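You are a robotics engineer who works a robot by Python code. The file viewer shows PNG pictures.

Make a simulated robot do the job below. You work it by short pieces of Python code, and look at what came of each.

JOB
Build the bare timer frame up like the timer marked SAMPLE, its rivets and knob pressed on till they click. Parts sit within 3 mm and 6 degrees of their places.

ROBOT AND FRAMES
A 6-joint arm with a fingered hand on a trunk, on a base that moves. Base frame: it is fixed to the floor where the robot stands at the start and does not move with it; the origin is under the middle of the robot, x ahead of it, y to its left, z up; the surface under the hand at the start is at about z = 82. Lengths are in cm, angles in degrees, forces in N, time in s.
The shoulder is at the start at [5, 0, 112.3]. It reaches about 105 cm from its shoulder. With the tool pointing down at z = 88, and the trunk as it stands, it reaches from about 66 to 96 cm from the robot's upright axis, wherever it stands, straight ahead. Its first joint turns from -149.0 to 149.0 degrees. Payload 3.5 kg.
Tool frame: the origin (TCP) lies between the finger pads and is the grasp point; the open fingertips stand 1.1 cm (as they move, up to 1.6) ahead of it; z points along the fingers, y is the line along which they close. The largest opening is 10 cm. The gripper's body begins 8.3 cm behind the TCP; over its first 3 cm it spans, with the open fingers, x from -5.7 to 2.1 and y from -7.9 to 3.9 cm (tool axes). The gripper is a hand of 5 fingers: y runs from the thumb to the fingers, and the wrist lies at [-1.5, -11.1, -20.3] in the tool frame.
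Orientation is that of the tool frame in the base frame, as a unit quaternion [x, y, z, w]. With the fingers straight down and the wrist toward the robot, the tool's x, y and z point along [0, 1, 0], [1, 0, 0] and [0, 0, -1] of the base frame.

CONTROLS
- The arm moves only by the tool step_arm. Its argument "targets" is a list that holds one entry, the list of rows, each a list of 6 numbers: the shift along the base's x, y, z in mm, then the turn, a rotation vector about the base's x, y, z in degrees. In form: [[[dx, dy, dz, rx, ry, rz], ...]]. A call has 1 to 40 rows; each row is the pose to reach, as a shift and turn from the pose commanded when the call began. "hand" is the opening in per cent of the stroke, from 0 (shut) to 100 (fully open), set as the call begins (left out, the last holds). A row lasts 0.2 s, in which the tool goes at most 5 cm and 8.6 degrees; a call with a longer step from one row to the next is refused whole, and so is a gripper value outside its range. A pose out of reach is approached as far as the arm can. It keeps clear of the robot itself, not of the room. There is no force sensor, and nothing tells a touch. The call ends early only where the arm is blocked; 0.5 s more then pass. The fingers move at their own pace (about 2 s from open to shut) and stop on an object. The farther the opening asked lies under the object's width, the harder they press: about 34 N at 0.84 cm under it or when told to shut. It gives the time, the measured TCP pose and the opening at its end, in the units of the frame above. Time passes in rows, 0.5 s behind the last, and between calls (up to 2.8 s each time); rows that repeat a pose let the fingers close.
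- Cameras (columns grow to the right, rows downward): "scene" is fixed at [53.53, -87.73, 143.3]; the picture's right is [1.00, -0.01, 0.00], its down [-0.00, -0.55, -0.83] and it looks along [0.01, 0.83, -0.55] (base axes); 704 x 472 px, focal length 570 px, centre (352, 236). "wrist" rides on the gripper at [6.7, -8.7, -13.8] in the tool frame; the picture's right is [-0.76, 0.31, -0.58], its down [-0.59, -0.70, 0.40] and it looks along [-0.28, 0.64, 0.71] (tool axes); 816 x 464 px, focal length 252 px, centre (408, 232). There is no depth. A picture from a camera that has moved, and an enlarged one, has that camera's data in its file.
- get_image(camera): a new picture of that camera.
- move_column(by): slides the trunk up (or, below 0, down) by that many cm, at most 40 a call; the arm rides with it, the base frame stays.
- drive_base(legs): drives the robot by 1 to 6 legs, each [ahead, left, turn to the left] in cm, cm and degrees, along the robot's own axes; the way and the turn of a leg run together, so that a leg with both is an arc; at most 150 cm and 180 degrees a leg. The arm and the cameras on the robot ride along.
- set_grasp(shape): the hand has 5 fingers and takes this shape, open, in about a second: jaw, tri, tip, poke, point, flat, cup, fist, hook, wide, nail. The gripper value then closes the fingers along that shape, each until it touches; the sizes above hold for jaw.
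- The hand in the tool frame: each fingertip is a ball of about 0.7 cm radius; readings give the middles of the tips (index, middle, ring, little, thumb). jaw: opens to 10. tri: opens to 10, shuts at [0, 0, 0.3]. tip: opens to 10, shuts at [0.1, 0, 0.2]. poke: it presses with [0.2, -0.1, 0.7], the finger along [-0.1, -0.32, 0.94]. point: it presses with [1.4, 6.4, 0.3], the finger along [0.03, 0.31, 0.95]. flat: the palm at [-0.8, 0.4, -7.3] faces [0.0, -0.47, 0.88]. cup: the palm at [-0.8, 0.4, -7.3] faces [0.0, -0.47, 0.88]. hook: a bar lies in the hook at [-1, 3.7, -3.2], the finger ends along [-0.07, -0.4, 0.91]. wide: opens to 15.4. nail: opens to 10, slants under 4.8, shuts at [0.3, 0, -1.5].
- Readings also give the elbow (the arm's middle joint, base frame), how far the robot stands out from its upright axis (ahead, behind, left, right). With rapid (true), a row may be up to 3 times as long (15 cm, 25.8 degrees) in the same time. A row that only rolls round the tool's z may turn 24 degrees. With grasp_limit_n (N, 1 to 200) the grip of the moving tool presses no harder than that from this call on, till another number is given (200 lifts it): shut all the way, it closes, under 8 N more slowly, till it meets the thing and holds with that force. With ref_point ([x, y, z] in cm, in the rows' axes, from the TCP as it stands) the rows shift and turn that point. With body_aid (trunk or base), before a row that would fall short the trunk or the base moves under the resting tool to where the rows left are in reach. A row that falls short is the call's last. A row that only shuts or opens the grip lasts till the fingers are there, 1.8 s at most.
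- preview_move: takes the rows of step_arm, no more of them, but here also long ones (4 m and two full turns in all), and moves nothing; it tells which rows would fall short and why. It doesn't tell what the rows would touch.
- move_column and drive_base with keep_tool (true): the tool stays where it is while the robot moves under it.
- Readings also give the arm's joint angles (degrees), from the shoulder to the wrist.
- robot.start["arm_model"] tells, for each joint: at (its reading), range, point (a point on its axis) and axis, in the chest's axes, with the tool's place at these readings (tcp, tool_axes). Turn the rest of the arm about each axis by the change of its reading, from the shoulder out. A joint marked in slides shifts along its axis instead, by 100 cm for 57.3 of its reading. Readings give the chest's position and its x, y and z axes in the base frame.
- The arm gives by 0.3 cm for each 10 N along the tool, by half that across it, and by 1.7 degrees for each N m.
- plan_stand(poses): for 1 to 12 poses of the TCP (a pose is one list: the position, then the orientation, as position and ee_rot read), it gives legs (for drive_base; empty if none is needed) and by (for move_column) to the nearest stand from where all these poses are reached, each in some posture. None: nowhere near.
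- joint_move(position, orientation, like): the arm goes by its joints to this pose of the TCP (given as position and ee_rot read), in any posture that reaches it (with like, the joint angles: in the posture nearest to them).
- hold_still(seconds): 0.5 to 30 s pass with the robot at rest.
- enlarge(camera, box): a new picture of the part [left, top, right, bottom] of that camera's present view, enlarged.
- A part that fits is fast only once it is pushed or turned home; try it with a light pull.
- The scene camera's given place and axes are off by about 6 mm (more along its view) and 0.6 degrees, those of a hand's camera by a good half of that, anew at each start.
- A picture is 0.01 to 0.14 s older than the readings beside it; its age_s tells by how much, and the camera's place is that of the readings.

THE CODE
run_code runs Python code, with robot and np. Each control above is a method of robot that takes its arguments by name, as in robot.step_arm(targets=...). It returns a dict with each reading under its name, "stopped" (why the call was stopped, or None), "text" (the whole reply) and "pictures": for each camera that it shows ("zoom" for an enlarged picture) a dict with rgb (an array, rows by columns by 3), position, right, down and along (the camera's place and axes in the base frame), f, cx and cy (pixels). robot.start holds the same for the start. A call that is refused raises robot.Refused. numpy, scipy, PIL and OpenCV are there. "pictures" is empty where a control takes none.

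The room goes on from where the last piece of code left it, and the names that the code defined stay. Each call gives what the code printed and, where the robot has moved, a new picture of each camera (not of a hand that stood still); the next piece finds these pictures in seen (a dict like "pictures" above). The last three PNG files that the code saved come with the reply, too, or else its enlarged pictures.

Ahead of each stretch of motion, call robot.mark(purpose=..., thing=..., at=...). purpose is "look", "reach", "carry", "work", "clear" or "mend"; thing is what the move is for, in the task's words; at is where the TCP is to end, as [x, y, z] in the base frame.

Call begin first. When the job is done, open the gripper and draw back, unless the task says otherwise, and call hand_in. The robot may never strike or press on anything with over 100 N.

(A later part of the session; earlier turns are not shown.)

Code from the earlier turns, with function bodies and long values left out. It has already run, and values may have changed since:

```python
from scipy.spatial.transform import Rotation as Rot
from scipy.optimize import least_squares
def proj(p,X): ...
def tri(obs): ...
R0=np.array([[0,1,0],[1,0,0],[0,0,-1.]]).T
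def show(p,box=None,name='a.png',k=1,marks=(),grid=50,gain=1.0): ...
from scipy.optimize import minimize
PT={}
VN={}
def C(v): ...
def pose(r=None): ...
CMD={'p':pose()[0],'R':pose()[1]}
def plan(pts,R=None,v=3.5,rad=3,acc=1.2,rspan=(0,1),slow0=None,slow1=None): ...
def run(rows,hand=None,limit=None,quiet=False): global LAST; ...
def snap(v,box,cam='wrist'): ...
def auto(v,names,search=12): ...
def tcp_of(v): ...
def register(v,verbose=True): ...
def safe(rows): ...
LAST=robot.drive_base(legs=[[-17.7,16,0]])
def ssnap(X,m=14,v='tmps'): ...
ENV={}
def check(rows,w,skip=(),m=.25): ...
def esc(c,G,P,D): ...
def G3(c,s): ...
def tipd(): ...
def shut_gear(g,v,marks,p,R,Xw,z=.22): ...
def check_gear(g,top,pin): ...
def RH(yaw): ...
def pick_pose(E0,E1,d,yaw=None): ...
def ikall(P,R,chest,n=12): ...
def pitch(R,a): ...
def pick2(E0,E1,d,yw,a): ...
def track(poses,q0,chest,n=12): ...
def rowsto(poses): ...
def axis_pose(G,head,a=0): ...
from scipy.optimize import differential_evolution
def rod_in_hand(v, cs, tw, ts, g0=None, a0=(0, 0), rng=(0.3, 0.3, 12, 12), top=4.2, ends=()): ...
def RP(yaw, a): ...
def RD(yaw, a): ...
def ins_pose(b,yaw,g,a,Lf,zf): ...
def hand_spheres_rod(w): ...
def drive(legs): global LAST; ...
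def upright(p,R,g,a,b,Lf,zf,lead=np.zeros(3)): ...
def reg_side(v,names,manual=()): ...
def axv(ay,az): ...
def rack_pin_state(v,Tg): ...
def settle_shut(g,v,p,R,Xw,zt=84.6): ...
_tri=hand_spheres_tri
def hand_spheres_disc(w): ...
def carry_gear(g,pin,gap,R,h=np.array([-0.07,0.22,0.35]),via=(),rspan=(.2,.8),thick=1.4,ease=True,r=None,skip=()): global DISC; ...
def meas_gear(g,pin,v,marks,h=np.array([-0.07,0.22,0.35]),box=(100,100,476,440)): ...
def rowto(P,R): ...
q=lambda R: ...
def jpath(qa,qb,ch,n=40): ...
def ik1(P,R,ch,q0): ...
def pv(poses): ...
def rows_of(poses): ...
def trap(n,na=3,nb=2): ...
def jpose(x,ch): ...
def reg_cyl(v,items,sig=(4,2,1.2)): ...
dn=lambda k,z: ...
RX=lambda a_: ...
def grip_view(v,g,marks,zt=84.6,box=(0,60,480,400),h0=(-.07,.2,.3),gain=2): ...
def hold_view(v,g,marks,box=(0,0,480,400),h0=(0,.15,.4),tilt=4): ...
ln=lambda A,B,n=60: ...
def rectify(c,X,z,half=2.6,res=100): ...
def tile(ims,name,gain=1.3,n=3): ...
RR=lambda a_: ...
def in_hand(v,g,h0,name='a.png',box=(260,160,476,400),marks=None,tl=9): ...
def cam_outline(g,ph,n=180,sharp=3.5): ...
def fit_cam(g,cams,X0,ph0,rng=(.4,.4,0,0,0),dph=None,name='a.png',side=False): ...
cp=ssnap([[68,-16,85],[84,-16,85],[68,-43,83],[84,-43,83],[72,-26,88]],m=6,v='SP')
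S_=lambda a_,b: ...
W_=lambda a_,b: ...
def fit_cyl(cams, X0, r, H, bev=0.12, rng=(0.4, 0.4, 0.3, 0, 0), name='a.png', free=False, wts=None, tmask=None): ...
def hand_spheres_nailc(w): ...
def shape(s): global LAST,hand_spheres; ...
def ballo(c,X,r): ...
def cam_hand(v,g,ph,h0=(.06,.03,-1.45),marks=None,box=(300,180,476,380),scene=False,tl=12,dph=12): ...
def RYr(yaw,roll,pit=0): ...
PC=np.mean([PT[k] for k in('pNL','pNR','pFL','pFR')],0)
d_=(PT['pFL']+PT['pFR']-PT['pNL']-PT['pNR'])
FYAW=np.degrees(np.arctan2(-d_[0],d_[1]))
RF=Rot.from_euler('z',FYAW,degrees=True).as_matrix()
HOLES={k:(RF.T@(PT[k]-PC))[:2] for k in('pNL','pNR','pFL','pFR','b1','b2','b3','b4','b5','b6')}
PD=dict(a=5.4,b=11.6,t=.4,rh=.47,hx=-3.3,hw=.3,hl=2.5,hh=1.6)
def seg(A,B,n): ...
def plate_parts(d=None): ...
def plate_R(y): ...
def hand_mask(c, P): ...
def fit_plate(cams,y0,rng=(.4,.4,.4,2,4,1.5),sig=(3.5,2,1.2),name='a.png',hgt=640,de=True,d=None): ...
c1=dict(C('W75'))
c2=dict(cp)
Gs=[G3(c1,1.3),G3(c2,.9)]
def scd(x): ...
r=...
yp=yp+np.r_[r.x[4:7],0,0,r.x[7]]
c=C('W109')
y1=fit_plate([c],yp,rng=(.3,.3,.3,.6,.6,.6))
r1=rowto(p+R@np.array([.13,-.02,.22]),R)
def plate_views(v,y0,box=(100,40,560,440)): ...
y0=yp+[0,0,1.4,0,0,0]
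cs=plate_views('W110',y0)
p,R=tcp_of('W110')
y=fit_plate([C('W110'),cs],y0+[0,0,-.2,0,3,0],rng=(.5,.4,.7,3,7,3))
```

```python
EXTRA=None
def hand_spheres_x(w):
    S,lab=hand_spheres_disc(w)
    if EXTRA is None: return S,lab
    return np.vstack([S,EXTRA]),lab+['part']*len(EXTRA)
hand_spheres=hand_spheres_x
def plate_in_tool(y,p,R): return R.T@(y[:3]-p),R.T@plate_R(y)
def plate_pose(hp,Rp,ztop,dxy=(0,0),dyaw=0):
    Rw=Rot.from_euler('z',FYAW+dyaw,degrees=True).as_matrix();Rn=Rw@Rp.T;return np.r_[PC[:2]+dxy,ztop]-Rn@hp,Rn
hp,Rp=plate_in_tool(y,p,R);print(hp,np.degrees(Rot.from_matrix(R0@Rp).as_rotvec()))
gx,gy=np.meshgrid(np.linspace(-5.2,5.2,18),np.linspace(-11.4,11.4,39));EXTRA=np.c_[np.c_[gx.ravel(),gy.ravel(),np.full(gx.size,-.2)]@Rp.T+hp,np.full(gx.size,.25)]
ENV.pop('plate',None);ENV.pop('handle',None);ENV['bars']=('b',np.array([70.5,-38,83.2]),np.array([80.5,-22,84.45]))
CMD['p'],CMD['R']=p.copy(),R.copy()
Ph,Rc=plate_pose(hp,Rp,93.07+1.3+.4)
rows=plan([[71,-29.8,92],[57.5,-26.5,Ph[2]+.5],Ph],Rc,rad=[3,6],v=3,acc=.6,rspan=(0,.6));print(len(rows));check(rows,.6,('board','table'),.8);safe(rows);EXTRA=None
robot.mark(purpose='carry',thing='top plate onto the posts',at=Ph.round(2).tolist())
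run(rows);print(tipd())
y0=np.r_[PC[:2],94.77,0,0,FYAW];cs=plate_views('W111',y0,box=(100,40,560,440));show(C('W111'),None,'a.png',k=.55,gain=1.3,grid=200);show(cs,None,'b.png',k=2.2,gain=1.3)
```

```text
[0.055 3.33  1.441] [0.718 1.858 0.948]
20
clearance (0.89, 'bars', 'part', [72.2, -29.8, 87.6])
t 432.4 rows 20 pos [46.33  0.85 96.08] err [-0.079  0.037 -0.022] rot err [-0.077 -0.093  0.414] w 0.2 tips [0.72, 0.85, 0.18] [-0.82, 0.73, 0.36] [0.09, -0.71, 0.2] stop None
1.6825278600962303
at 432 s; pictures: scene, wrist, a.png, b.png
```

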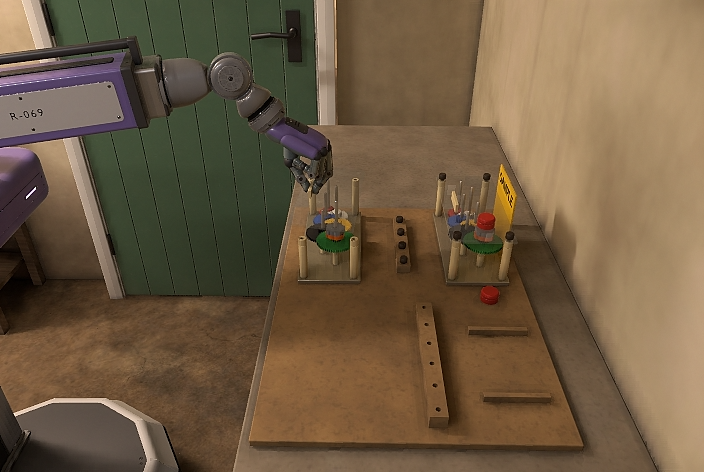

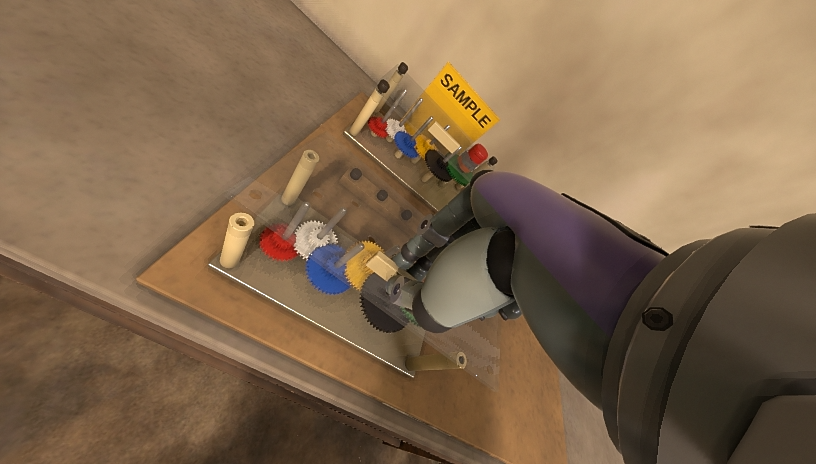

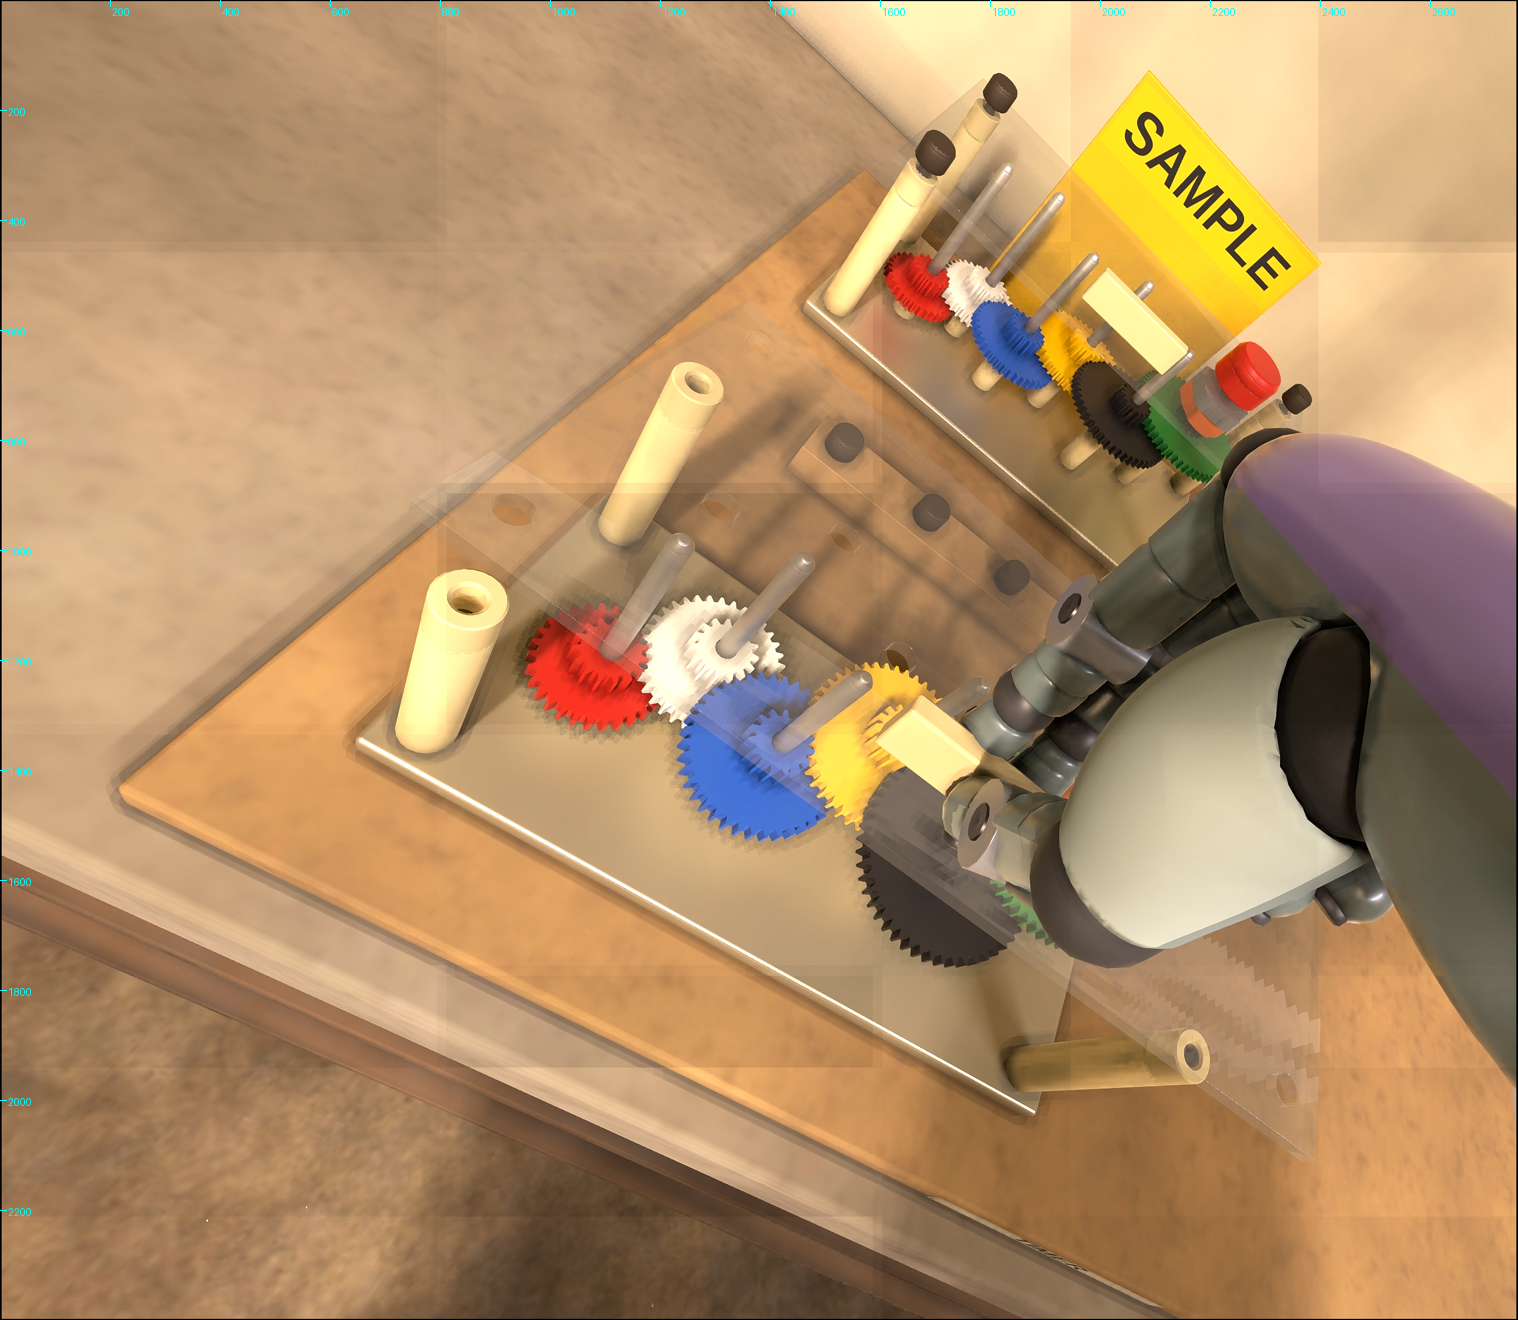

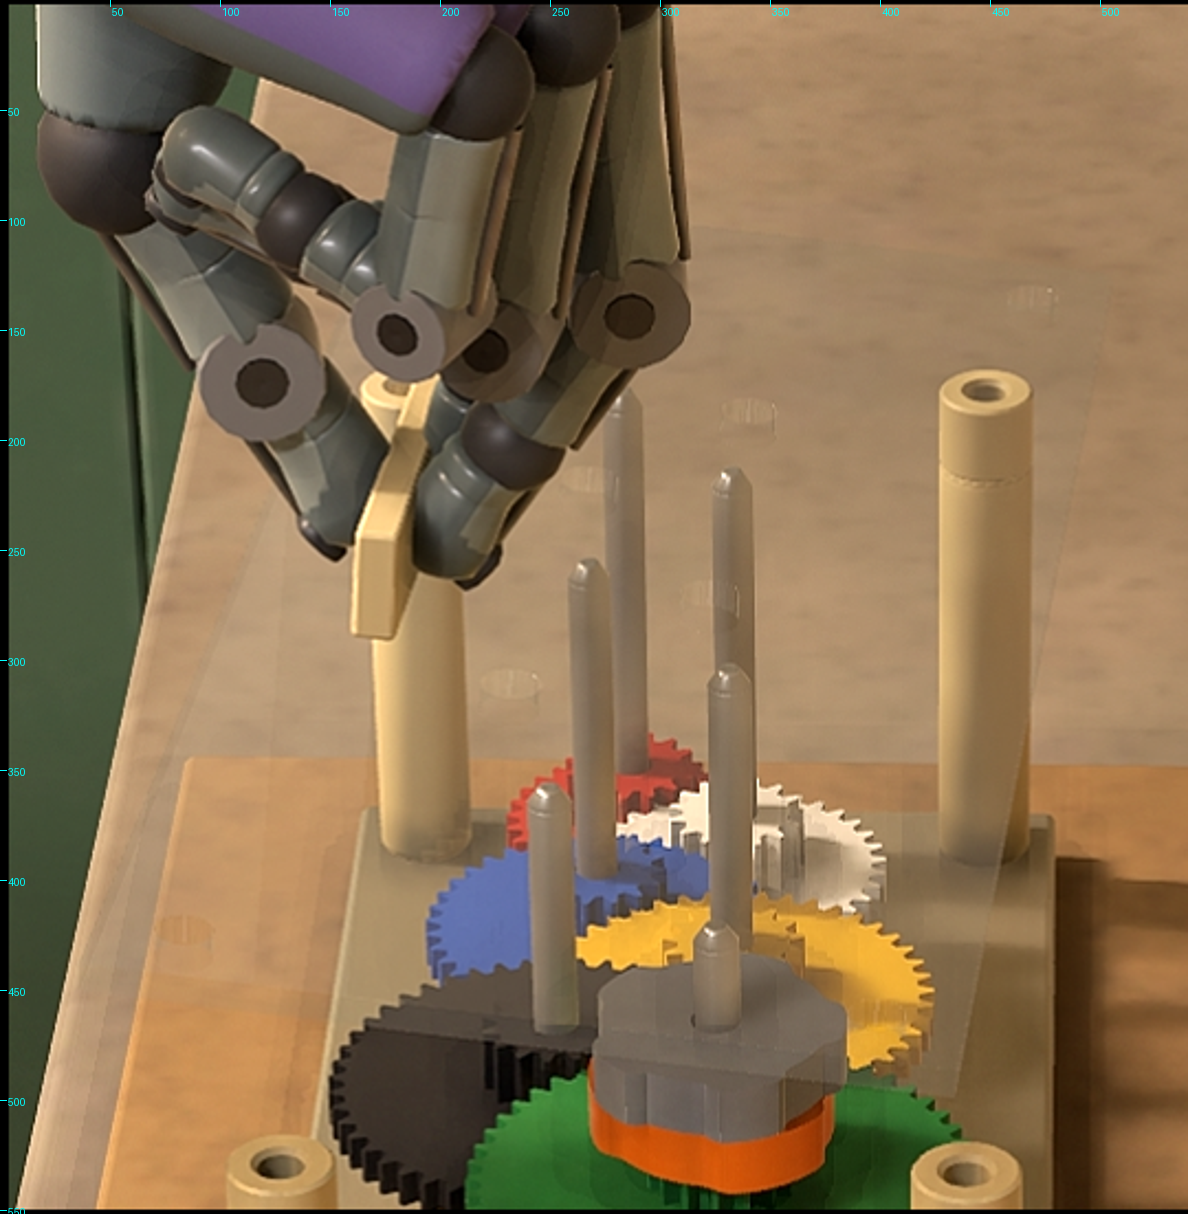

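```python
it=auto('W111',['pFL','pFR','pNL'],search=22);register('W111');c=C('W111');p,R=tcp_of('W111');cs=C('S111')
W_=lambda a_,b:(c,a_/.55,b/.55);S_=lambda a_,b:(cs,a_/2.2,b/2.2)
pts={}
for n,o in dict(pFR=[W_(760,343),S_(1033,296)],b1=[W_(720,507),None],b2=[W_(844,537),S_(748,410)],b3=[W_(899,654),S_(588,478)],pNL=[W_(1288,1087),S_(186,928)]).items():
    if o[1]: pts[n]=tri(o);print(n,*pts[n])
Xl=np.array([np.r_[HOLES[n],0] for n in pts]);Xw_=np.array([pts[n][0] for n in pts])
s=least_squares(lambda y_:(Xl@plate_R(y_).T+y_[:3]-Xw_).ravel(),y0);print(s.x,s.cost)
y=fit_plate([c,cs],s.x,rng=(.2,.2,.25,1.2,1.5,1))
hp,Rp=plate_in_tool(y,p,R);print(hp,np.degrees(Rot.from_matrix(R0@Rp).as_rotvec()),'handle top in tool',hp+Rp@[-3.3,0,1.6])
```

```text
W111 VN [ 0.033 -0.012  0.008 -0.004  0.028 -0.015] res {'pFL': 1.1, 'pFR': 1.6, 'pNL': 0.7} tcp [46.353  0.929 96.048] tcp-cmd [-0.057  0.116 -0.054] rot [-0.015  0.118  0.277]
pFR [55.014 10.373 93.791] [0.03623165845704649, 0.03623165845707696]
b2 [50.912  6.013 94.241] [0.018347479767226355, 0.018347479767247862]
b3 [48.757  3.587 94.49 ] [0.011966633206491568, 0.011966633206515026]
pNL [44.221 -9.475 95.263] [0.00815399720210194, 0.00815399720210951]
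[49.599  0.492 94.527 -1.892  4.323 -6.308] 0.005711732990781819
plate [49.622  0.457 94.467 -1.779  4.513 -6.488] score 709.3
[-0.328  3.235  1.684] [-1.459  6.139 -4.262] handle top in tool [-0.044  0.135 -0.256]
at 432 s; pictures: a.png, b.png
```

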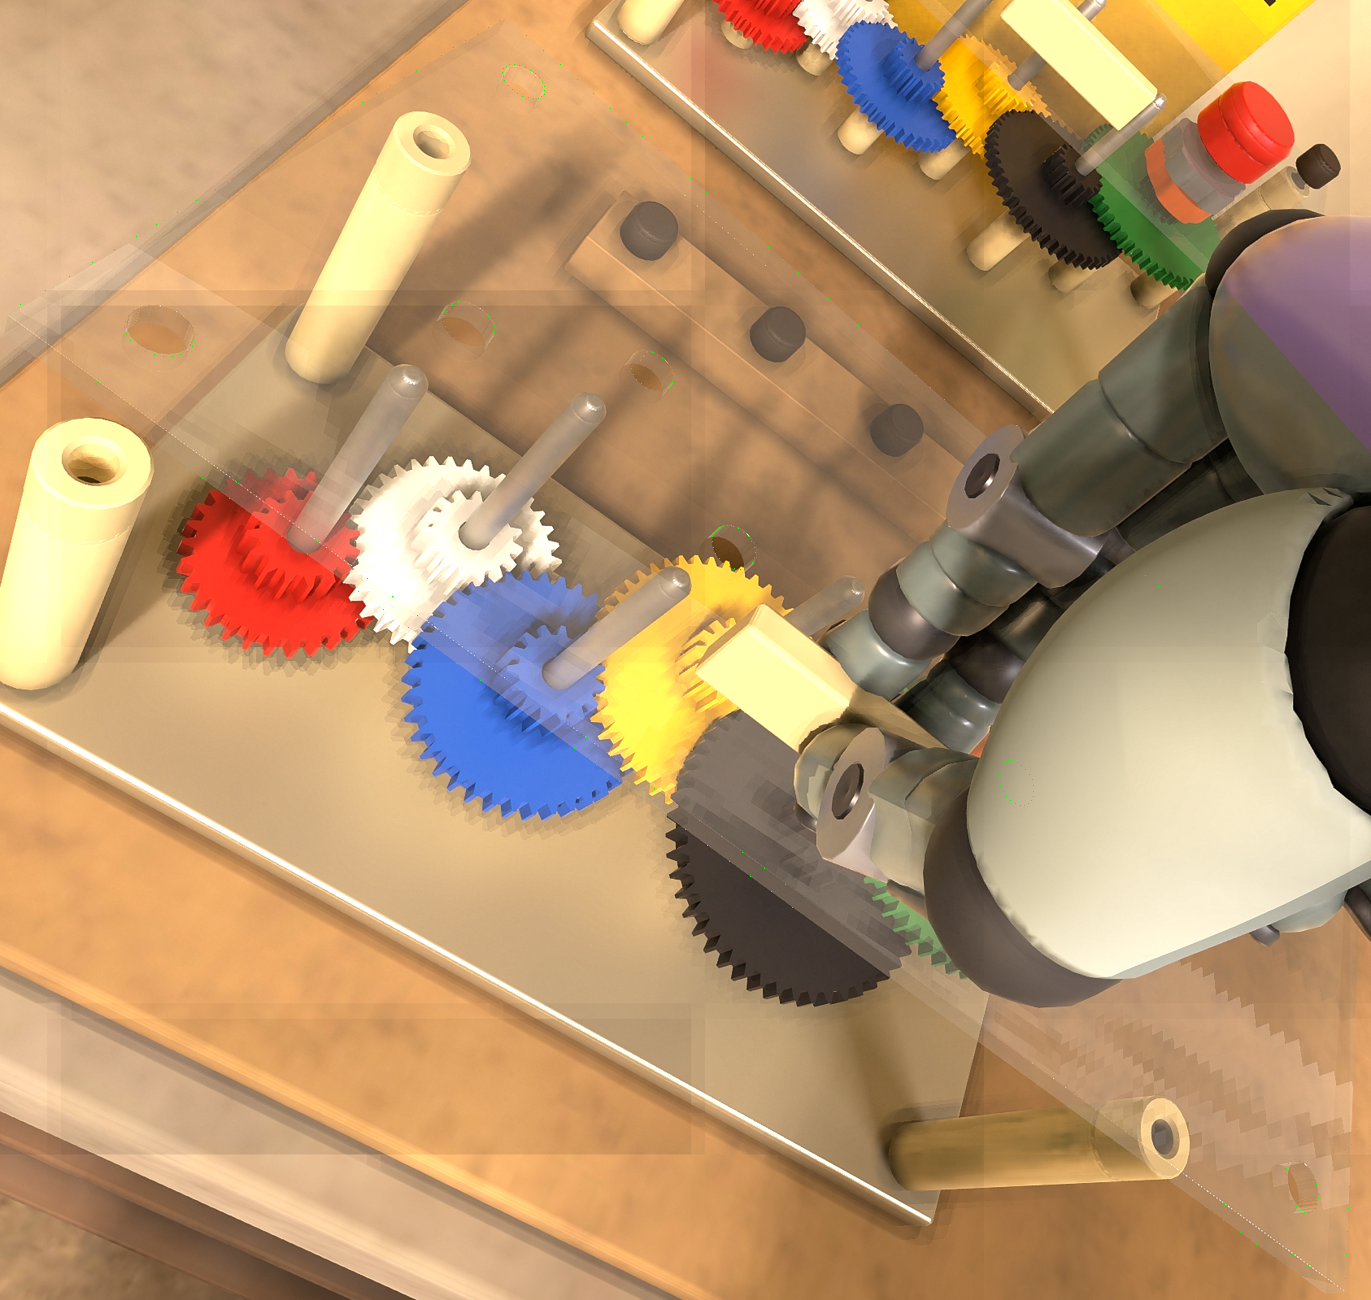

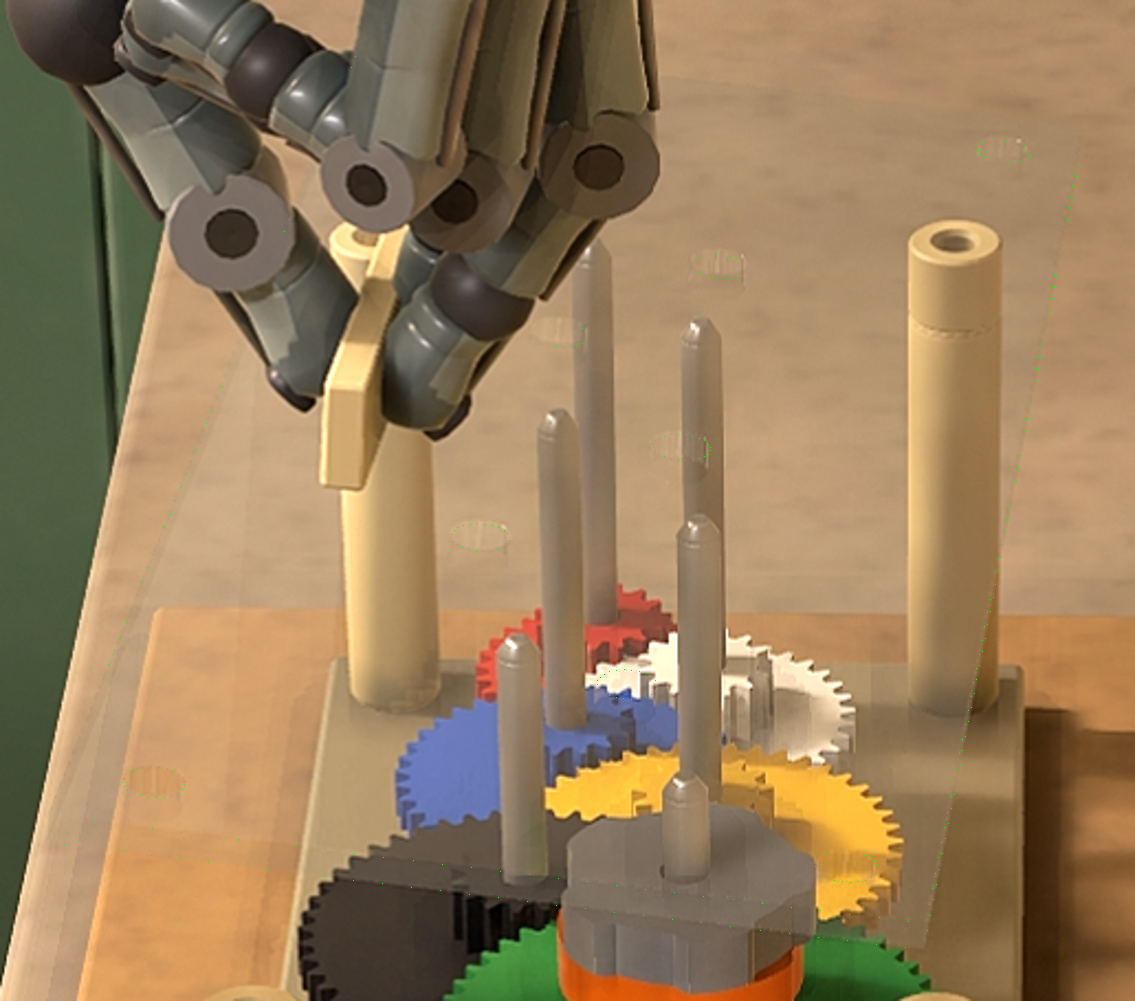

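```python
CMD['p'],CMD['R']=p.copy(),R.copy();print(LAST['joint angles'],LAST['chest position'],LAST['trunk travel left (down, up)'])
P1,R1=plate_pose(hp,Rp,93.07+.38+.55);P2,_=plate_pose(hp,Rp,92.2)
print(rowto(P1,R1));print(pv([(P1,R1)]));print(pv([(P1,R1),(P2,R1)]))
ch=np.array(LAST['chest position'])
for P in(P1,P2): print(ik1(P,R1,ch,[-10,90,1,0,-60,10]).round(2))
print(ik1(p,R,ch,[-10,90,1,0,-60,10]).round(2))
```

```text
[-11.9, 94.4, 0.0, 0.8, -10.9, -56.8, 16.4] [-18.7, -9.89, 112.21] [-61.8, 9.2]
[ 0.224 -0.909 -7.152  1.975 -4.432  4.991]
would fall short: row 1 (row 1: joint 3 at its end (1 is at the shoulder); short by 0.3 cm and 3.0 degrees; the last pose is in reach with the trunk moved by -10.0 cm; with body_aid the robot looks for a place from which the rows are in reach)
would fall short: row 1, 2 (row 1: joint 3 at its end (1 is at the shoulder); short by 0.3 cm and 3.0 degrees; the last pose is in reach with the trunk moved by -10.0 cm; with body_aid the robot looks for a place from which the rows are in reach)
[ -9.81  92.44  -0.19  -5.07 -49.49   9.25]
[ -9.81  90.28  -0.21  -5.25 -47.34   9.51]
[-11.66  94.37   0.82 -10.91 -57.04  16.44]
at 432 s; pictures: scene, wrist
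```

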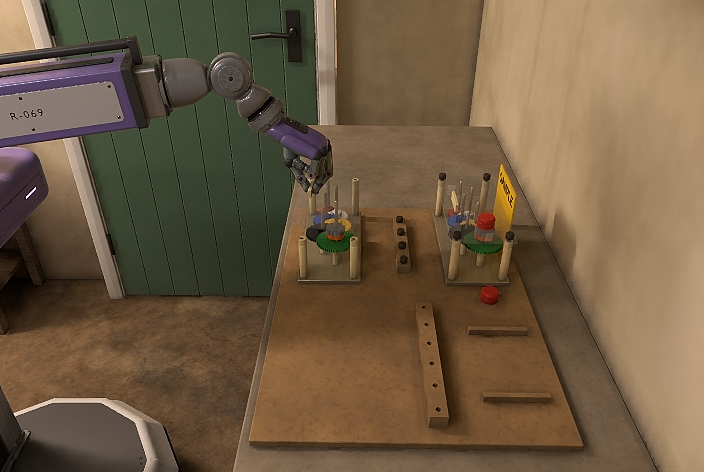

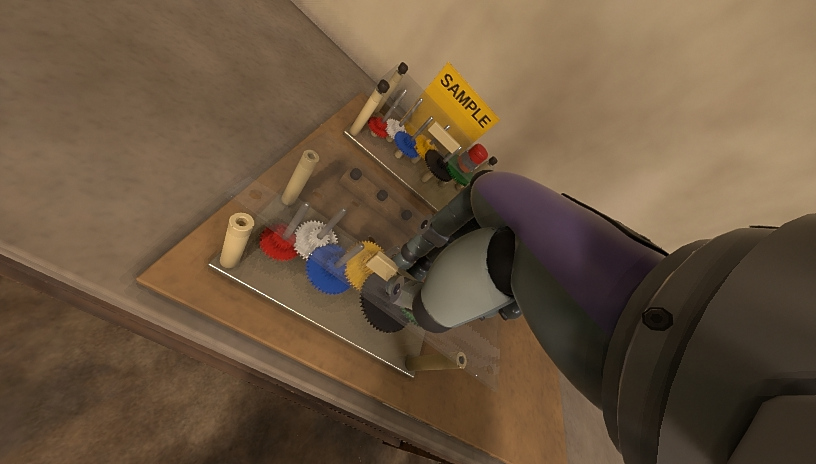

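```python
robot.mark(purpose='carry',thing='top plate onto the posts',at=P2.round(2).tolist())
pa,Ra=pose();LAST=robot.drive_base(legs=[[-4,0,0]],keep_tool=True);print(LAST['time_s'],LAST['robot x, y, heading'],LAST['position'],pa,LAST['stopped'],LAST['fingertips'],LAST['joint angles'])
def meas_plate(v,hp,Rp,rng=(.25,.25,.25,1.2,1.8,1.5),marks=('pFL','pFR','pNL')):
    snap(v,[130,100,560,440]);VN.pop(v,None);auto(v,list(marks),search=22);register(v);c=C(v);p,R=tcp_of(v)
    Rw=R@Rp;yaw=np.degrees(np.arctan2(Rw[1,0]-Rw[0,1],Rw[0,0]+Rw[1,1]));tl=np.degrees(Rot.from_matrix(Rw@Rot.from_euler('z',-yaw,degrees=True).as_matrix()).as_rotvec())
    y0=np.r_[p+R@hp,tl[:2],yaw];print('expected',y0.round(2))
    cs=ssnap(np.array([[a_,b,z] for a_ in(-7.5,7) for b in(-13,12.5) for z in(-2,1.5)])+y0[:3],m=4,v='S'+v[1:])
    y=fit_plate([c,cs],y0,rng=rng);hp,Rp=plate_in_tool(y,p,R);print('in tool',hp,np.degrees(Rot.from_matrix(R0@Rp).as_rotvec()));return p,R,y,hp,Rp
p,R,y,hp,Rp=meas_plate('W112',hp,Rp)
```

```text
434.1 [-22.88, -10.06, -0.4] [46.49, 1.0, 96.06] [46.33  0.85 96.08] None [[0.58, 0.69, 0.23], [-0.82, 0.73, 0.36], [-2.27, -1.9, -5.51], [-3.18, -1.64, -6.29], [-0.09, -0.88, 0.3]] [-11.1, 94.0, 0.0, 3.0, -10.9, -56.1, 16.2]
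W112 VN [ 0.018 -0.051  0.033 -0.024 -0.051  0.044] res {'pFL': 2.5, 'pFR': 3.5, 'pNL': 0.6} tcp [46.428  0.944 96.041] tcp-cmd [ 0.075  0.015 -0.007] rot [-0.001 -0.421 -0.434]
expected [49.7   0.45 94.48 -1.75  4.11 -6.93]
plate [49.48   0.481 94.48  -0.883  2.685 -5.476] score 375.0
in tool [-0.304  3.008  1.68 ] [-0.418  4.8   -2.839]
at 434 s; pictures: scene, wrist, a.png, b.png
```

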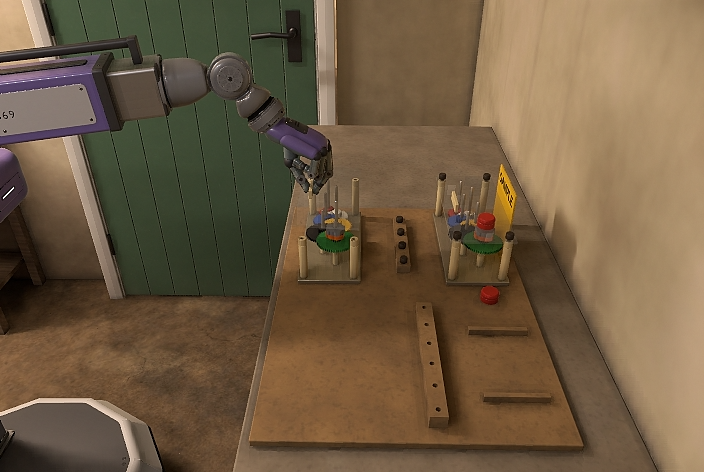

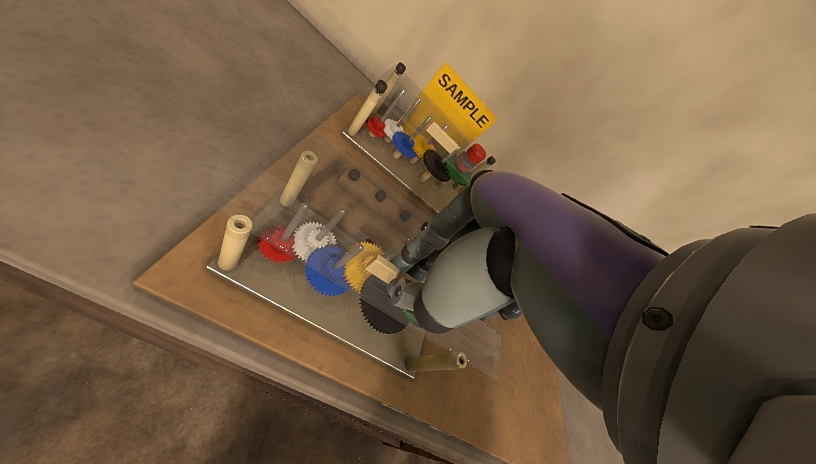

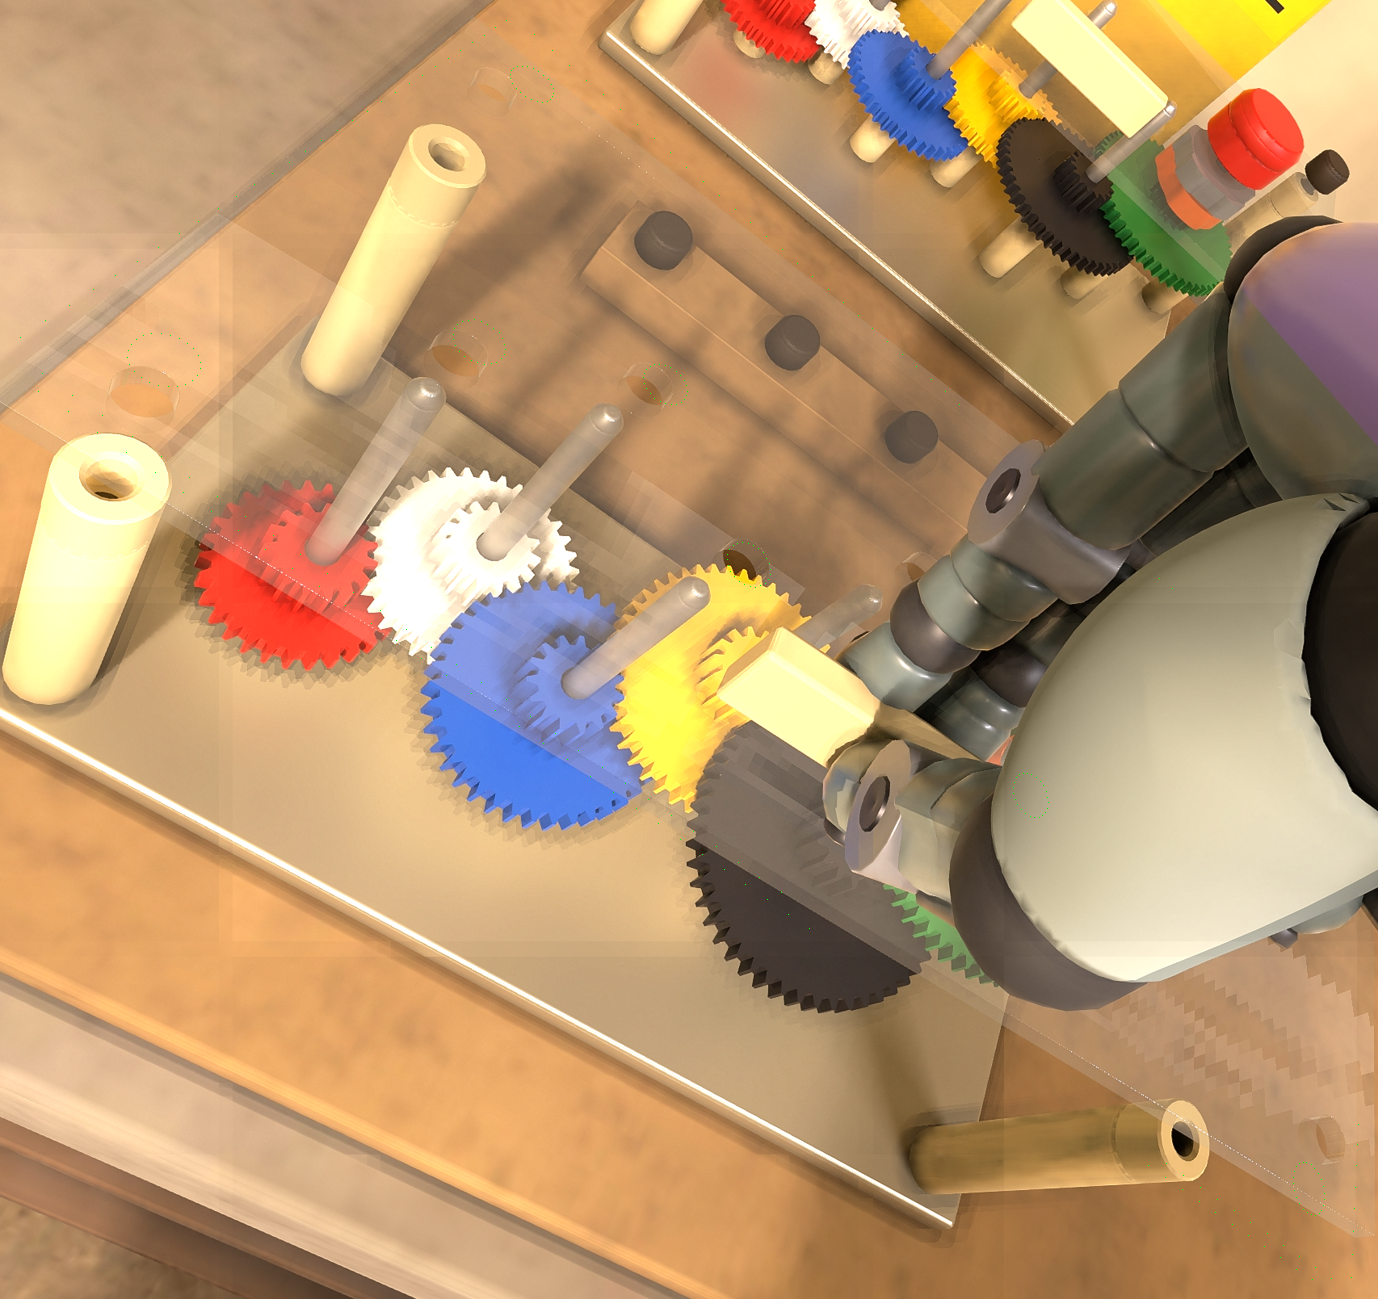

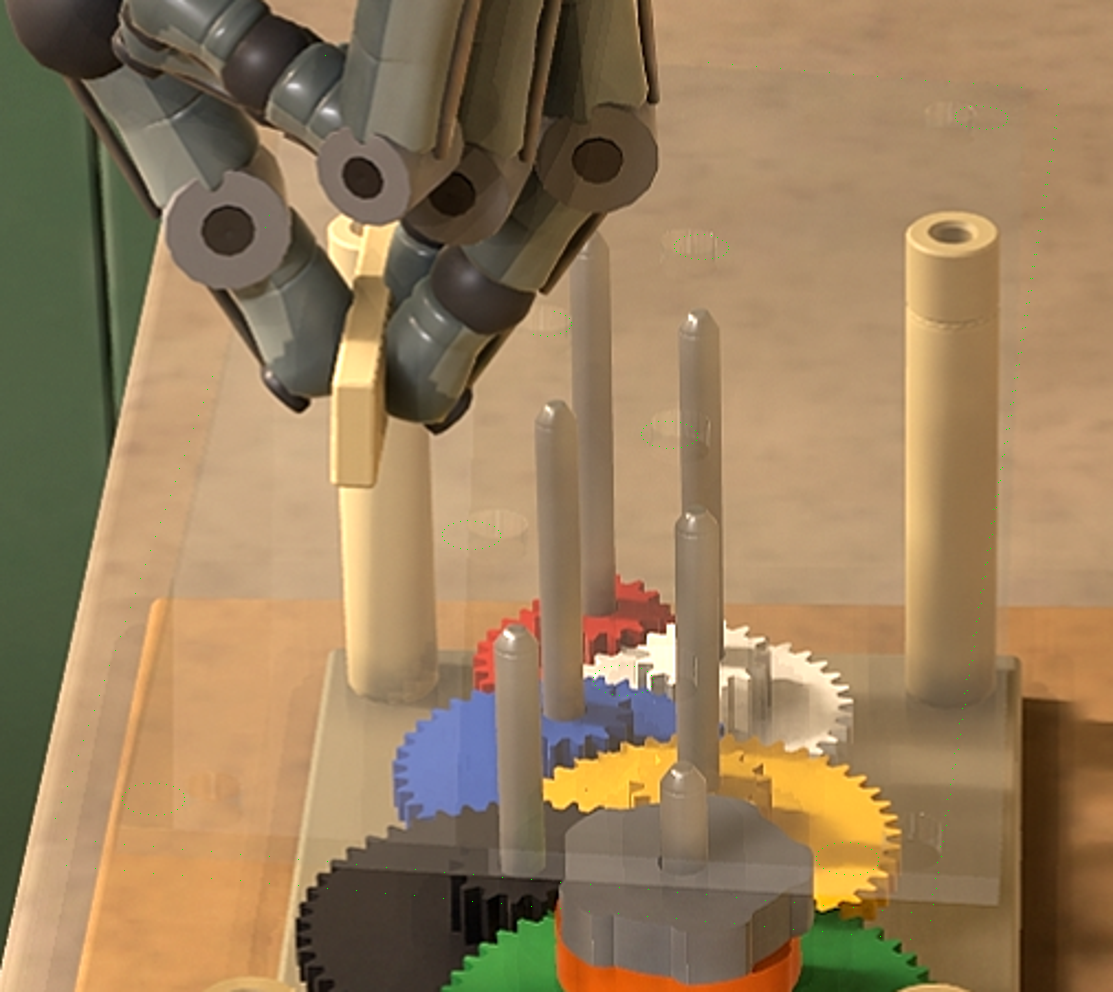

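```python
_pp=plate_parts
def plate_parts(d=None):
    d=d or PD;out=_pp(d);x0,x1,l,H=d['hx']-d['hw'],d['hx']+d['hw'],d['hl'],d['hh']
    for xx,nx in((x0,-1),(x1,1)):
        out.append(seg((xx,-l,H-.03),(xx,l,H-.03),25)+(None,1));out.append(seg((xx,-l,0),(xx,l,0),25)+(np.array([nx,0,0]),1))
        for yy,ny in((-l,-1),(l,1)): out.append(seg((xx,yy,.05),(xx,yy,H-.05),10)+(np.array([0,ny,0]),1.5))
    for yy,ny in((-l,-1),(l,1)):
        out.append(seg((x0,yy,H-.03),(x1,yy,H-.03),6)+(None,1.5));out.append(seg((x0,yy,0),(x1,yy,0),6)+(np.array([0,ny,0]),1.5))
    return out
c=C('W112');cs=C('S112')
y=fit_plate([c,cs],[49.55,.6,94.55,-.5,3,-2.5],rng=(.4,.4,.4,2,3,3),sig=(5,2.5,1.2))
p,R=tcp_of('W112');hp,Rp=plate_in_tool(y,p,R);print('in tool',hp,np.degrees(Rot.from_matrix(R0@Rp).as_rotvec()),hp+Rp@[-3.3,0,1.6])
```

```text
plate [49.638  0.599 94.573 -2.045  2.819 -2.023] score 943.9
in tool [-0.18   3.165  1.591] [-1.44   4.897  0.635] [-0.172  0.013 -0.285]
at 434 s; pictures: a.png, b.png
```

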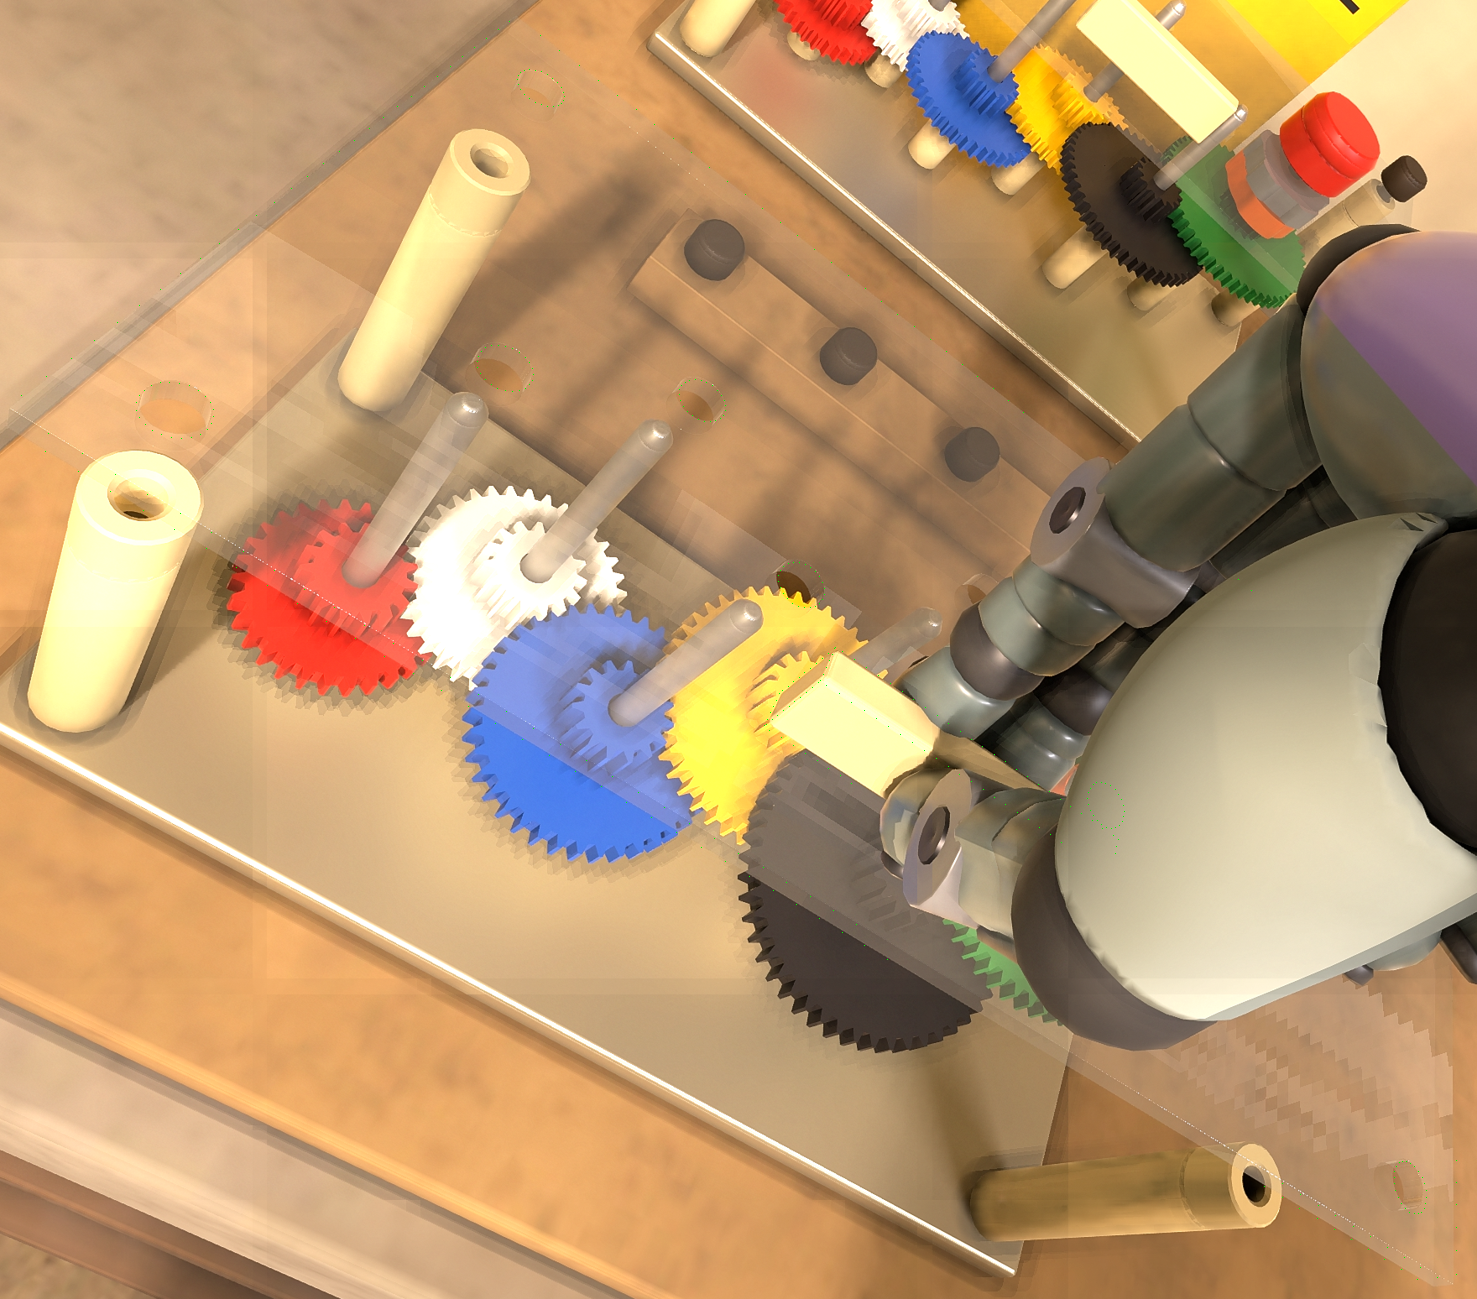

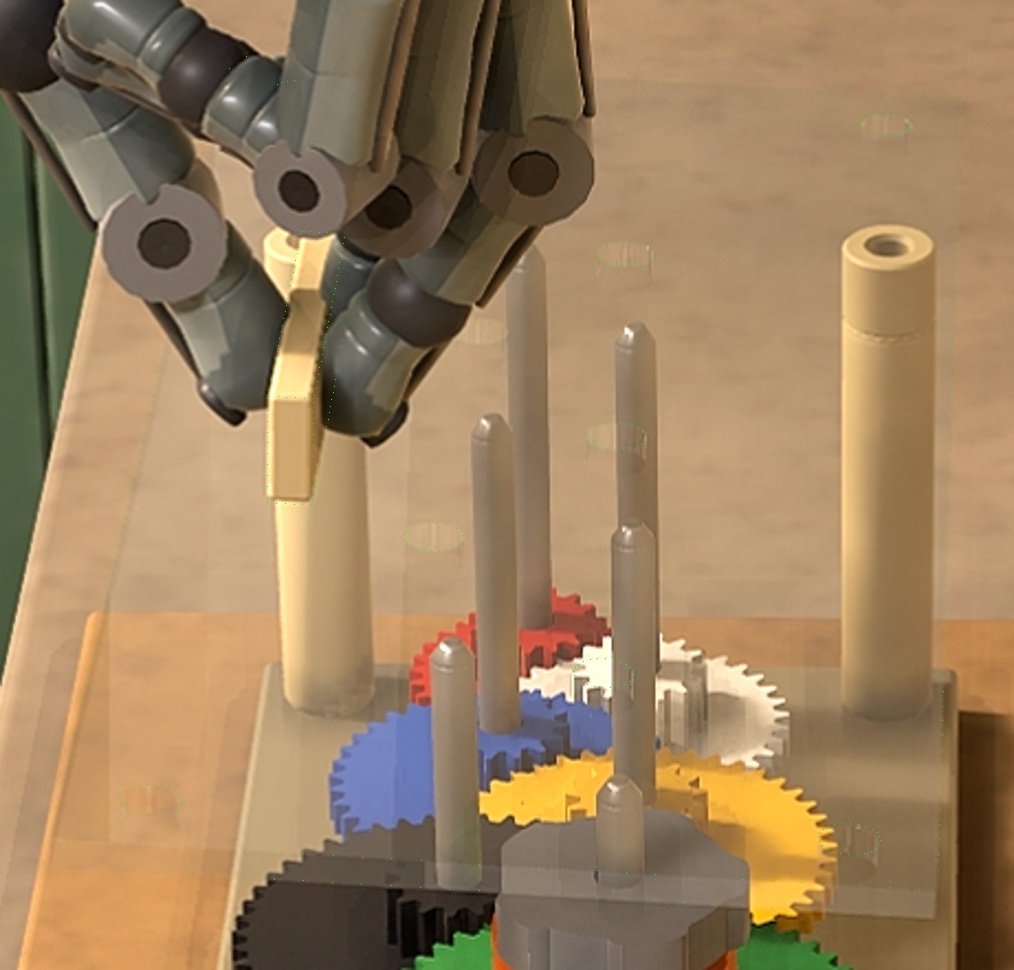

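```python
CMD['p'],CMD['R']=p.copy(),R.copy()
P1,R1=plate_pose(hp,Rp,93.07+.38+.45);r1=rowto(P1,R1);print(r1)
rows=np.array([r1*.3,r1*.7,r1]);safe(rows);run(rows)
def meas_plate(v,hp,Rp,rng=(.35,.35,.3,2,2.5,4),marks=('pFL','pFR','pNL')):
    snap(v,[130,100,560,440]);VN.pop(v,None);auto(v,list(marks),search=22);register(v);c=C(v);p,R=tcp_of(v)
    Rw=R@Rp;yaw=np.degrees(np.arctan2(Rw[1,0]-Rw[0,1],Rw[0,0]+Rw[1,1]));tl=np.degrees(Rot.from_matrix(Rw@Rot.from_euler('z',-yaw,degrees=True).as_matrix()).as_rotvec())
    y0=np.r_[p+R@hp,tl[:2],yaw];print('expected',y0.round(2))
    cs=ssnap(np.array([[a_,b,z] for a_ in(-7.5,7) for b in(-13,12.5) for z in(-2,1.5)])+y0[:3],m=4,v='S'+v[1:])
    y=fit_plate([c,cs],y0,rng=rng,sig=(4.5,2.5,1.2));hp,Rp=plate_in_tool(y,p,R);print('in tool',hp,np.degrees(Rot.from_matrix(R0@Rp).as_rotvec()))
    Rm=plate_R(y);print({k:((Rm@np.r_[HOLES[k],-.38]+y[:3])-np.r_[PT[k][:2],93.07]).round(2).tolist() for k in('b1','b2','b3','b4','b5','b6')});return p,R,y,hp,Rp
p,R,y,hp,Rp=meas_plate('W113',hp,Rp)
```

```text
[ 0.741  0.282 -8.215  2.058 -2.81   0.529]
t 435.2 rows 3 pos [46.49  0.93 95.24] err [-0.012 -0.042  0.02 ] rot err [-0.083  0.054  0.099] w 0.05 tips [0.58, 0.69, 0.23] [-0.95, 0.67, 0.47] [-0.09, -0.88, 0.3] stop None
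W113 VN [ 0.022 -0.019  0.049 -0.135 -0.04  -0.111] res {'pFL': 3.1, 'pFR': 3.1, 'pNL': 0.8} tcp [46.458  0.922 95.169] tcp-cmd [-0.044 -0.051 -0.05 ] rot [-0.081  0.079 -0.034]
expected [49.74  0.65 93.85 -0.08  0.08 -1.53]
plate [49.76   0.649 93.849 -0.074  0.029 -1.498] score 866.4
in tool [-0.182  3.188  1.589] [-1.43   4.848  0.665]
{'b1': [-0.02, -0.06, 0.39], 'b2': [-0.02, -0.06, 0.39], 'b3': [-0.02, -0.06, 0.4], 'b4': [-0.02, -0.06, 0.4], 'b5': [-0.02, -0.06, 0.4], 'b6': [-0.02, -0.06, 0.41]}
at 435 s; pictures: scene, wrist, a.png, b.png
```

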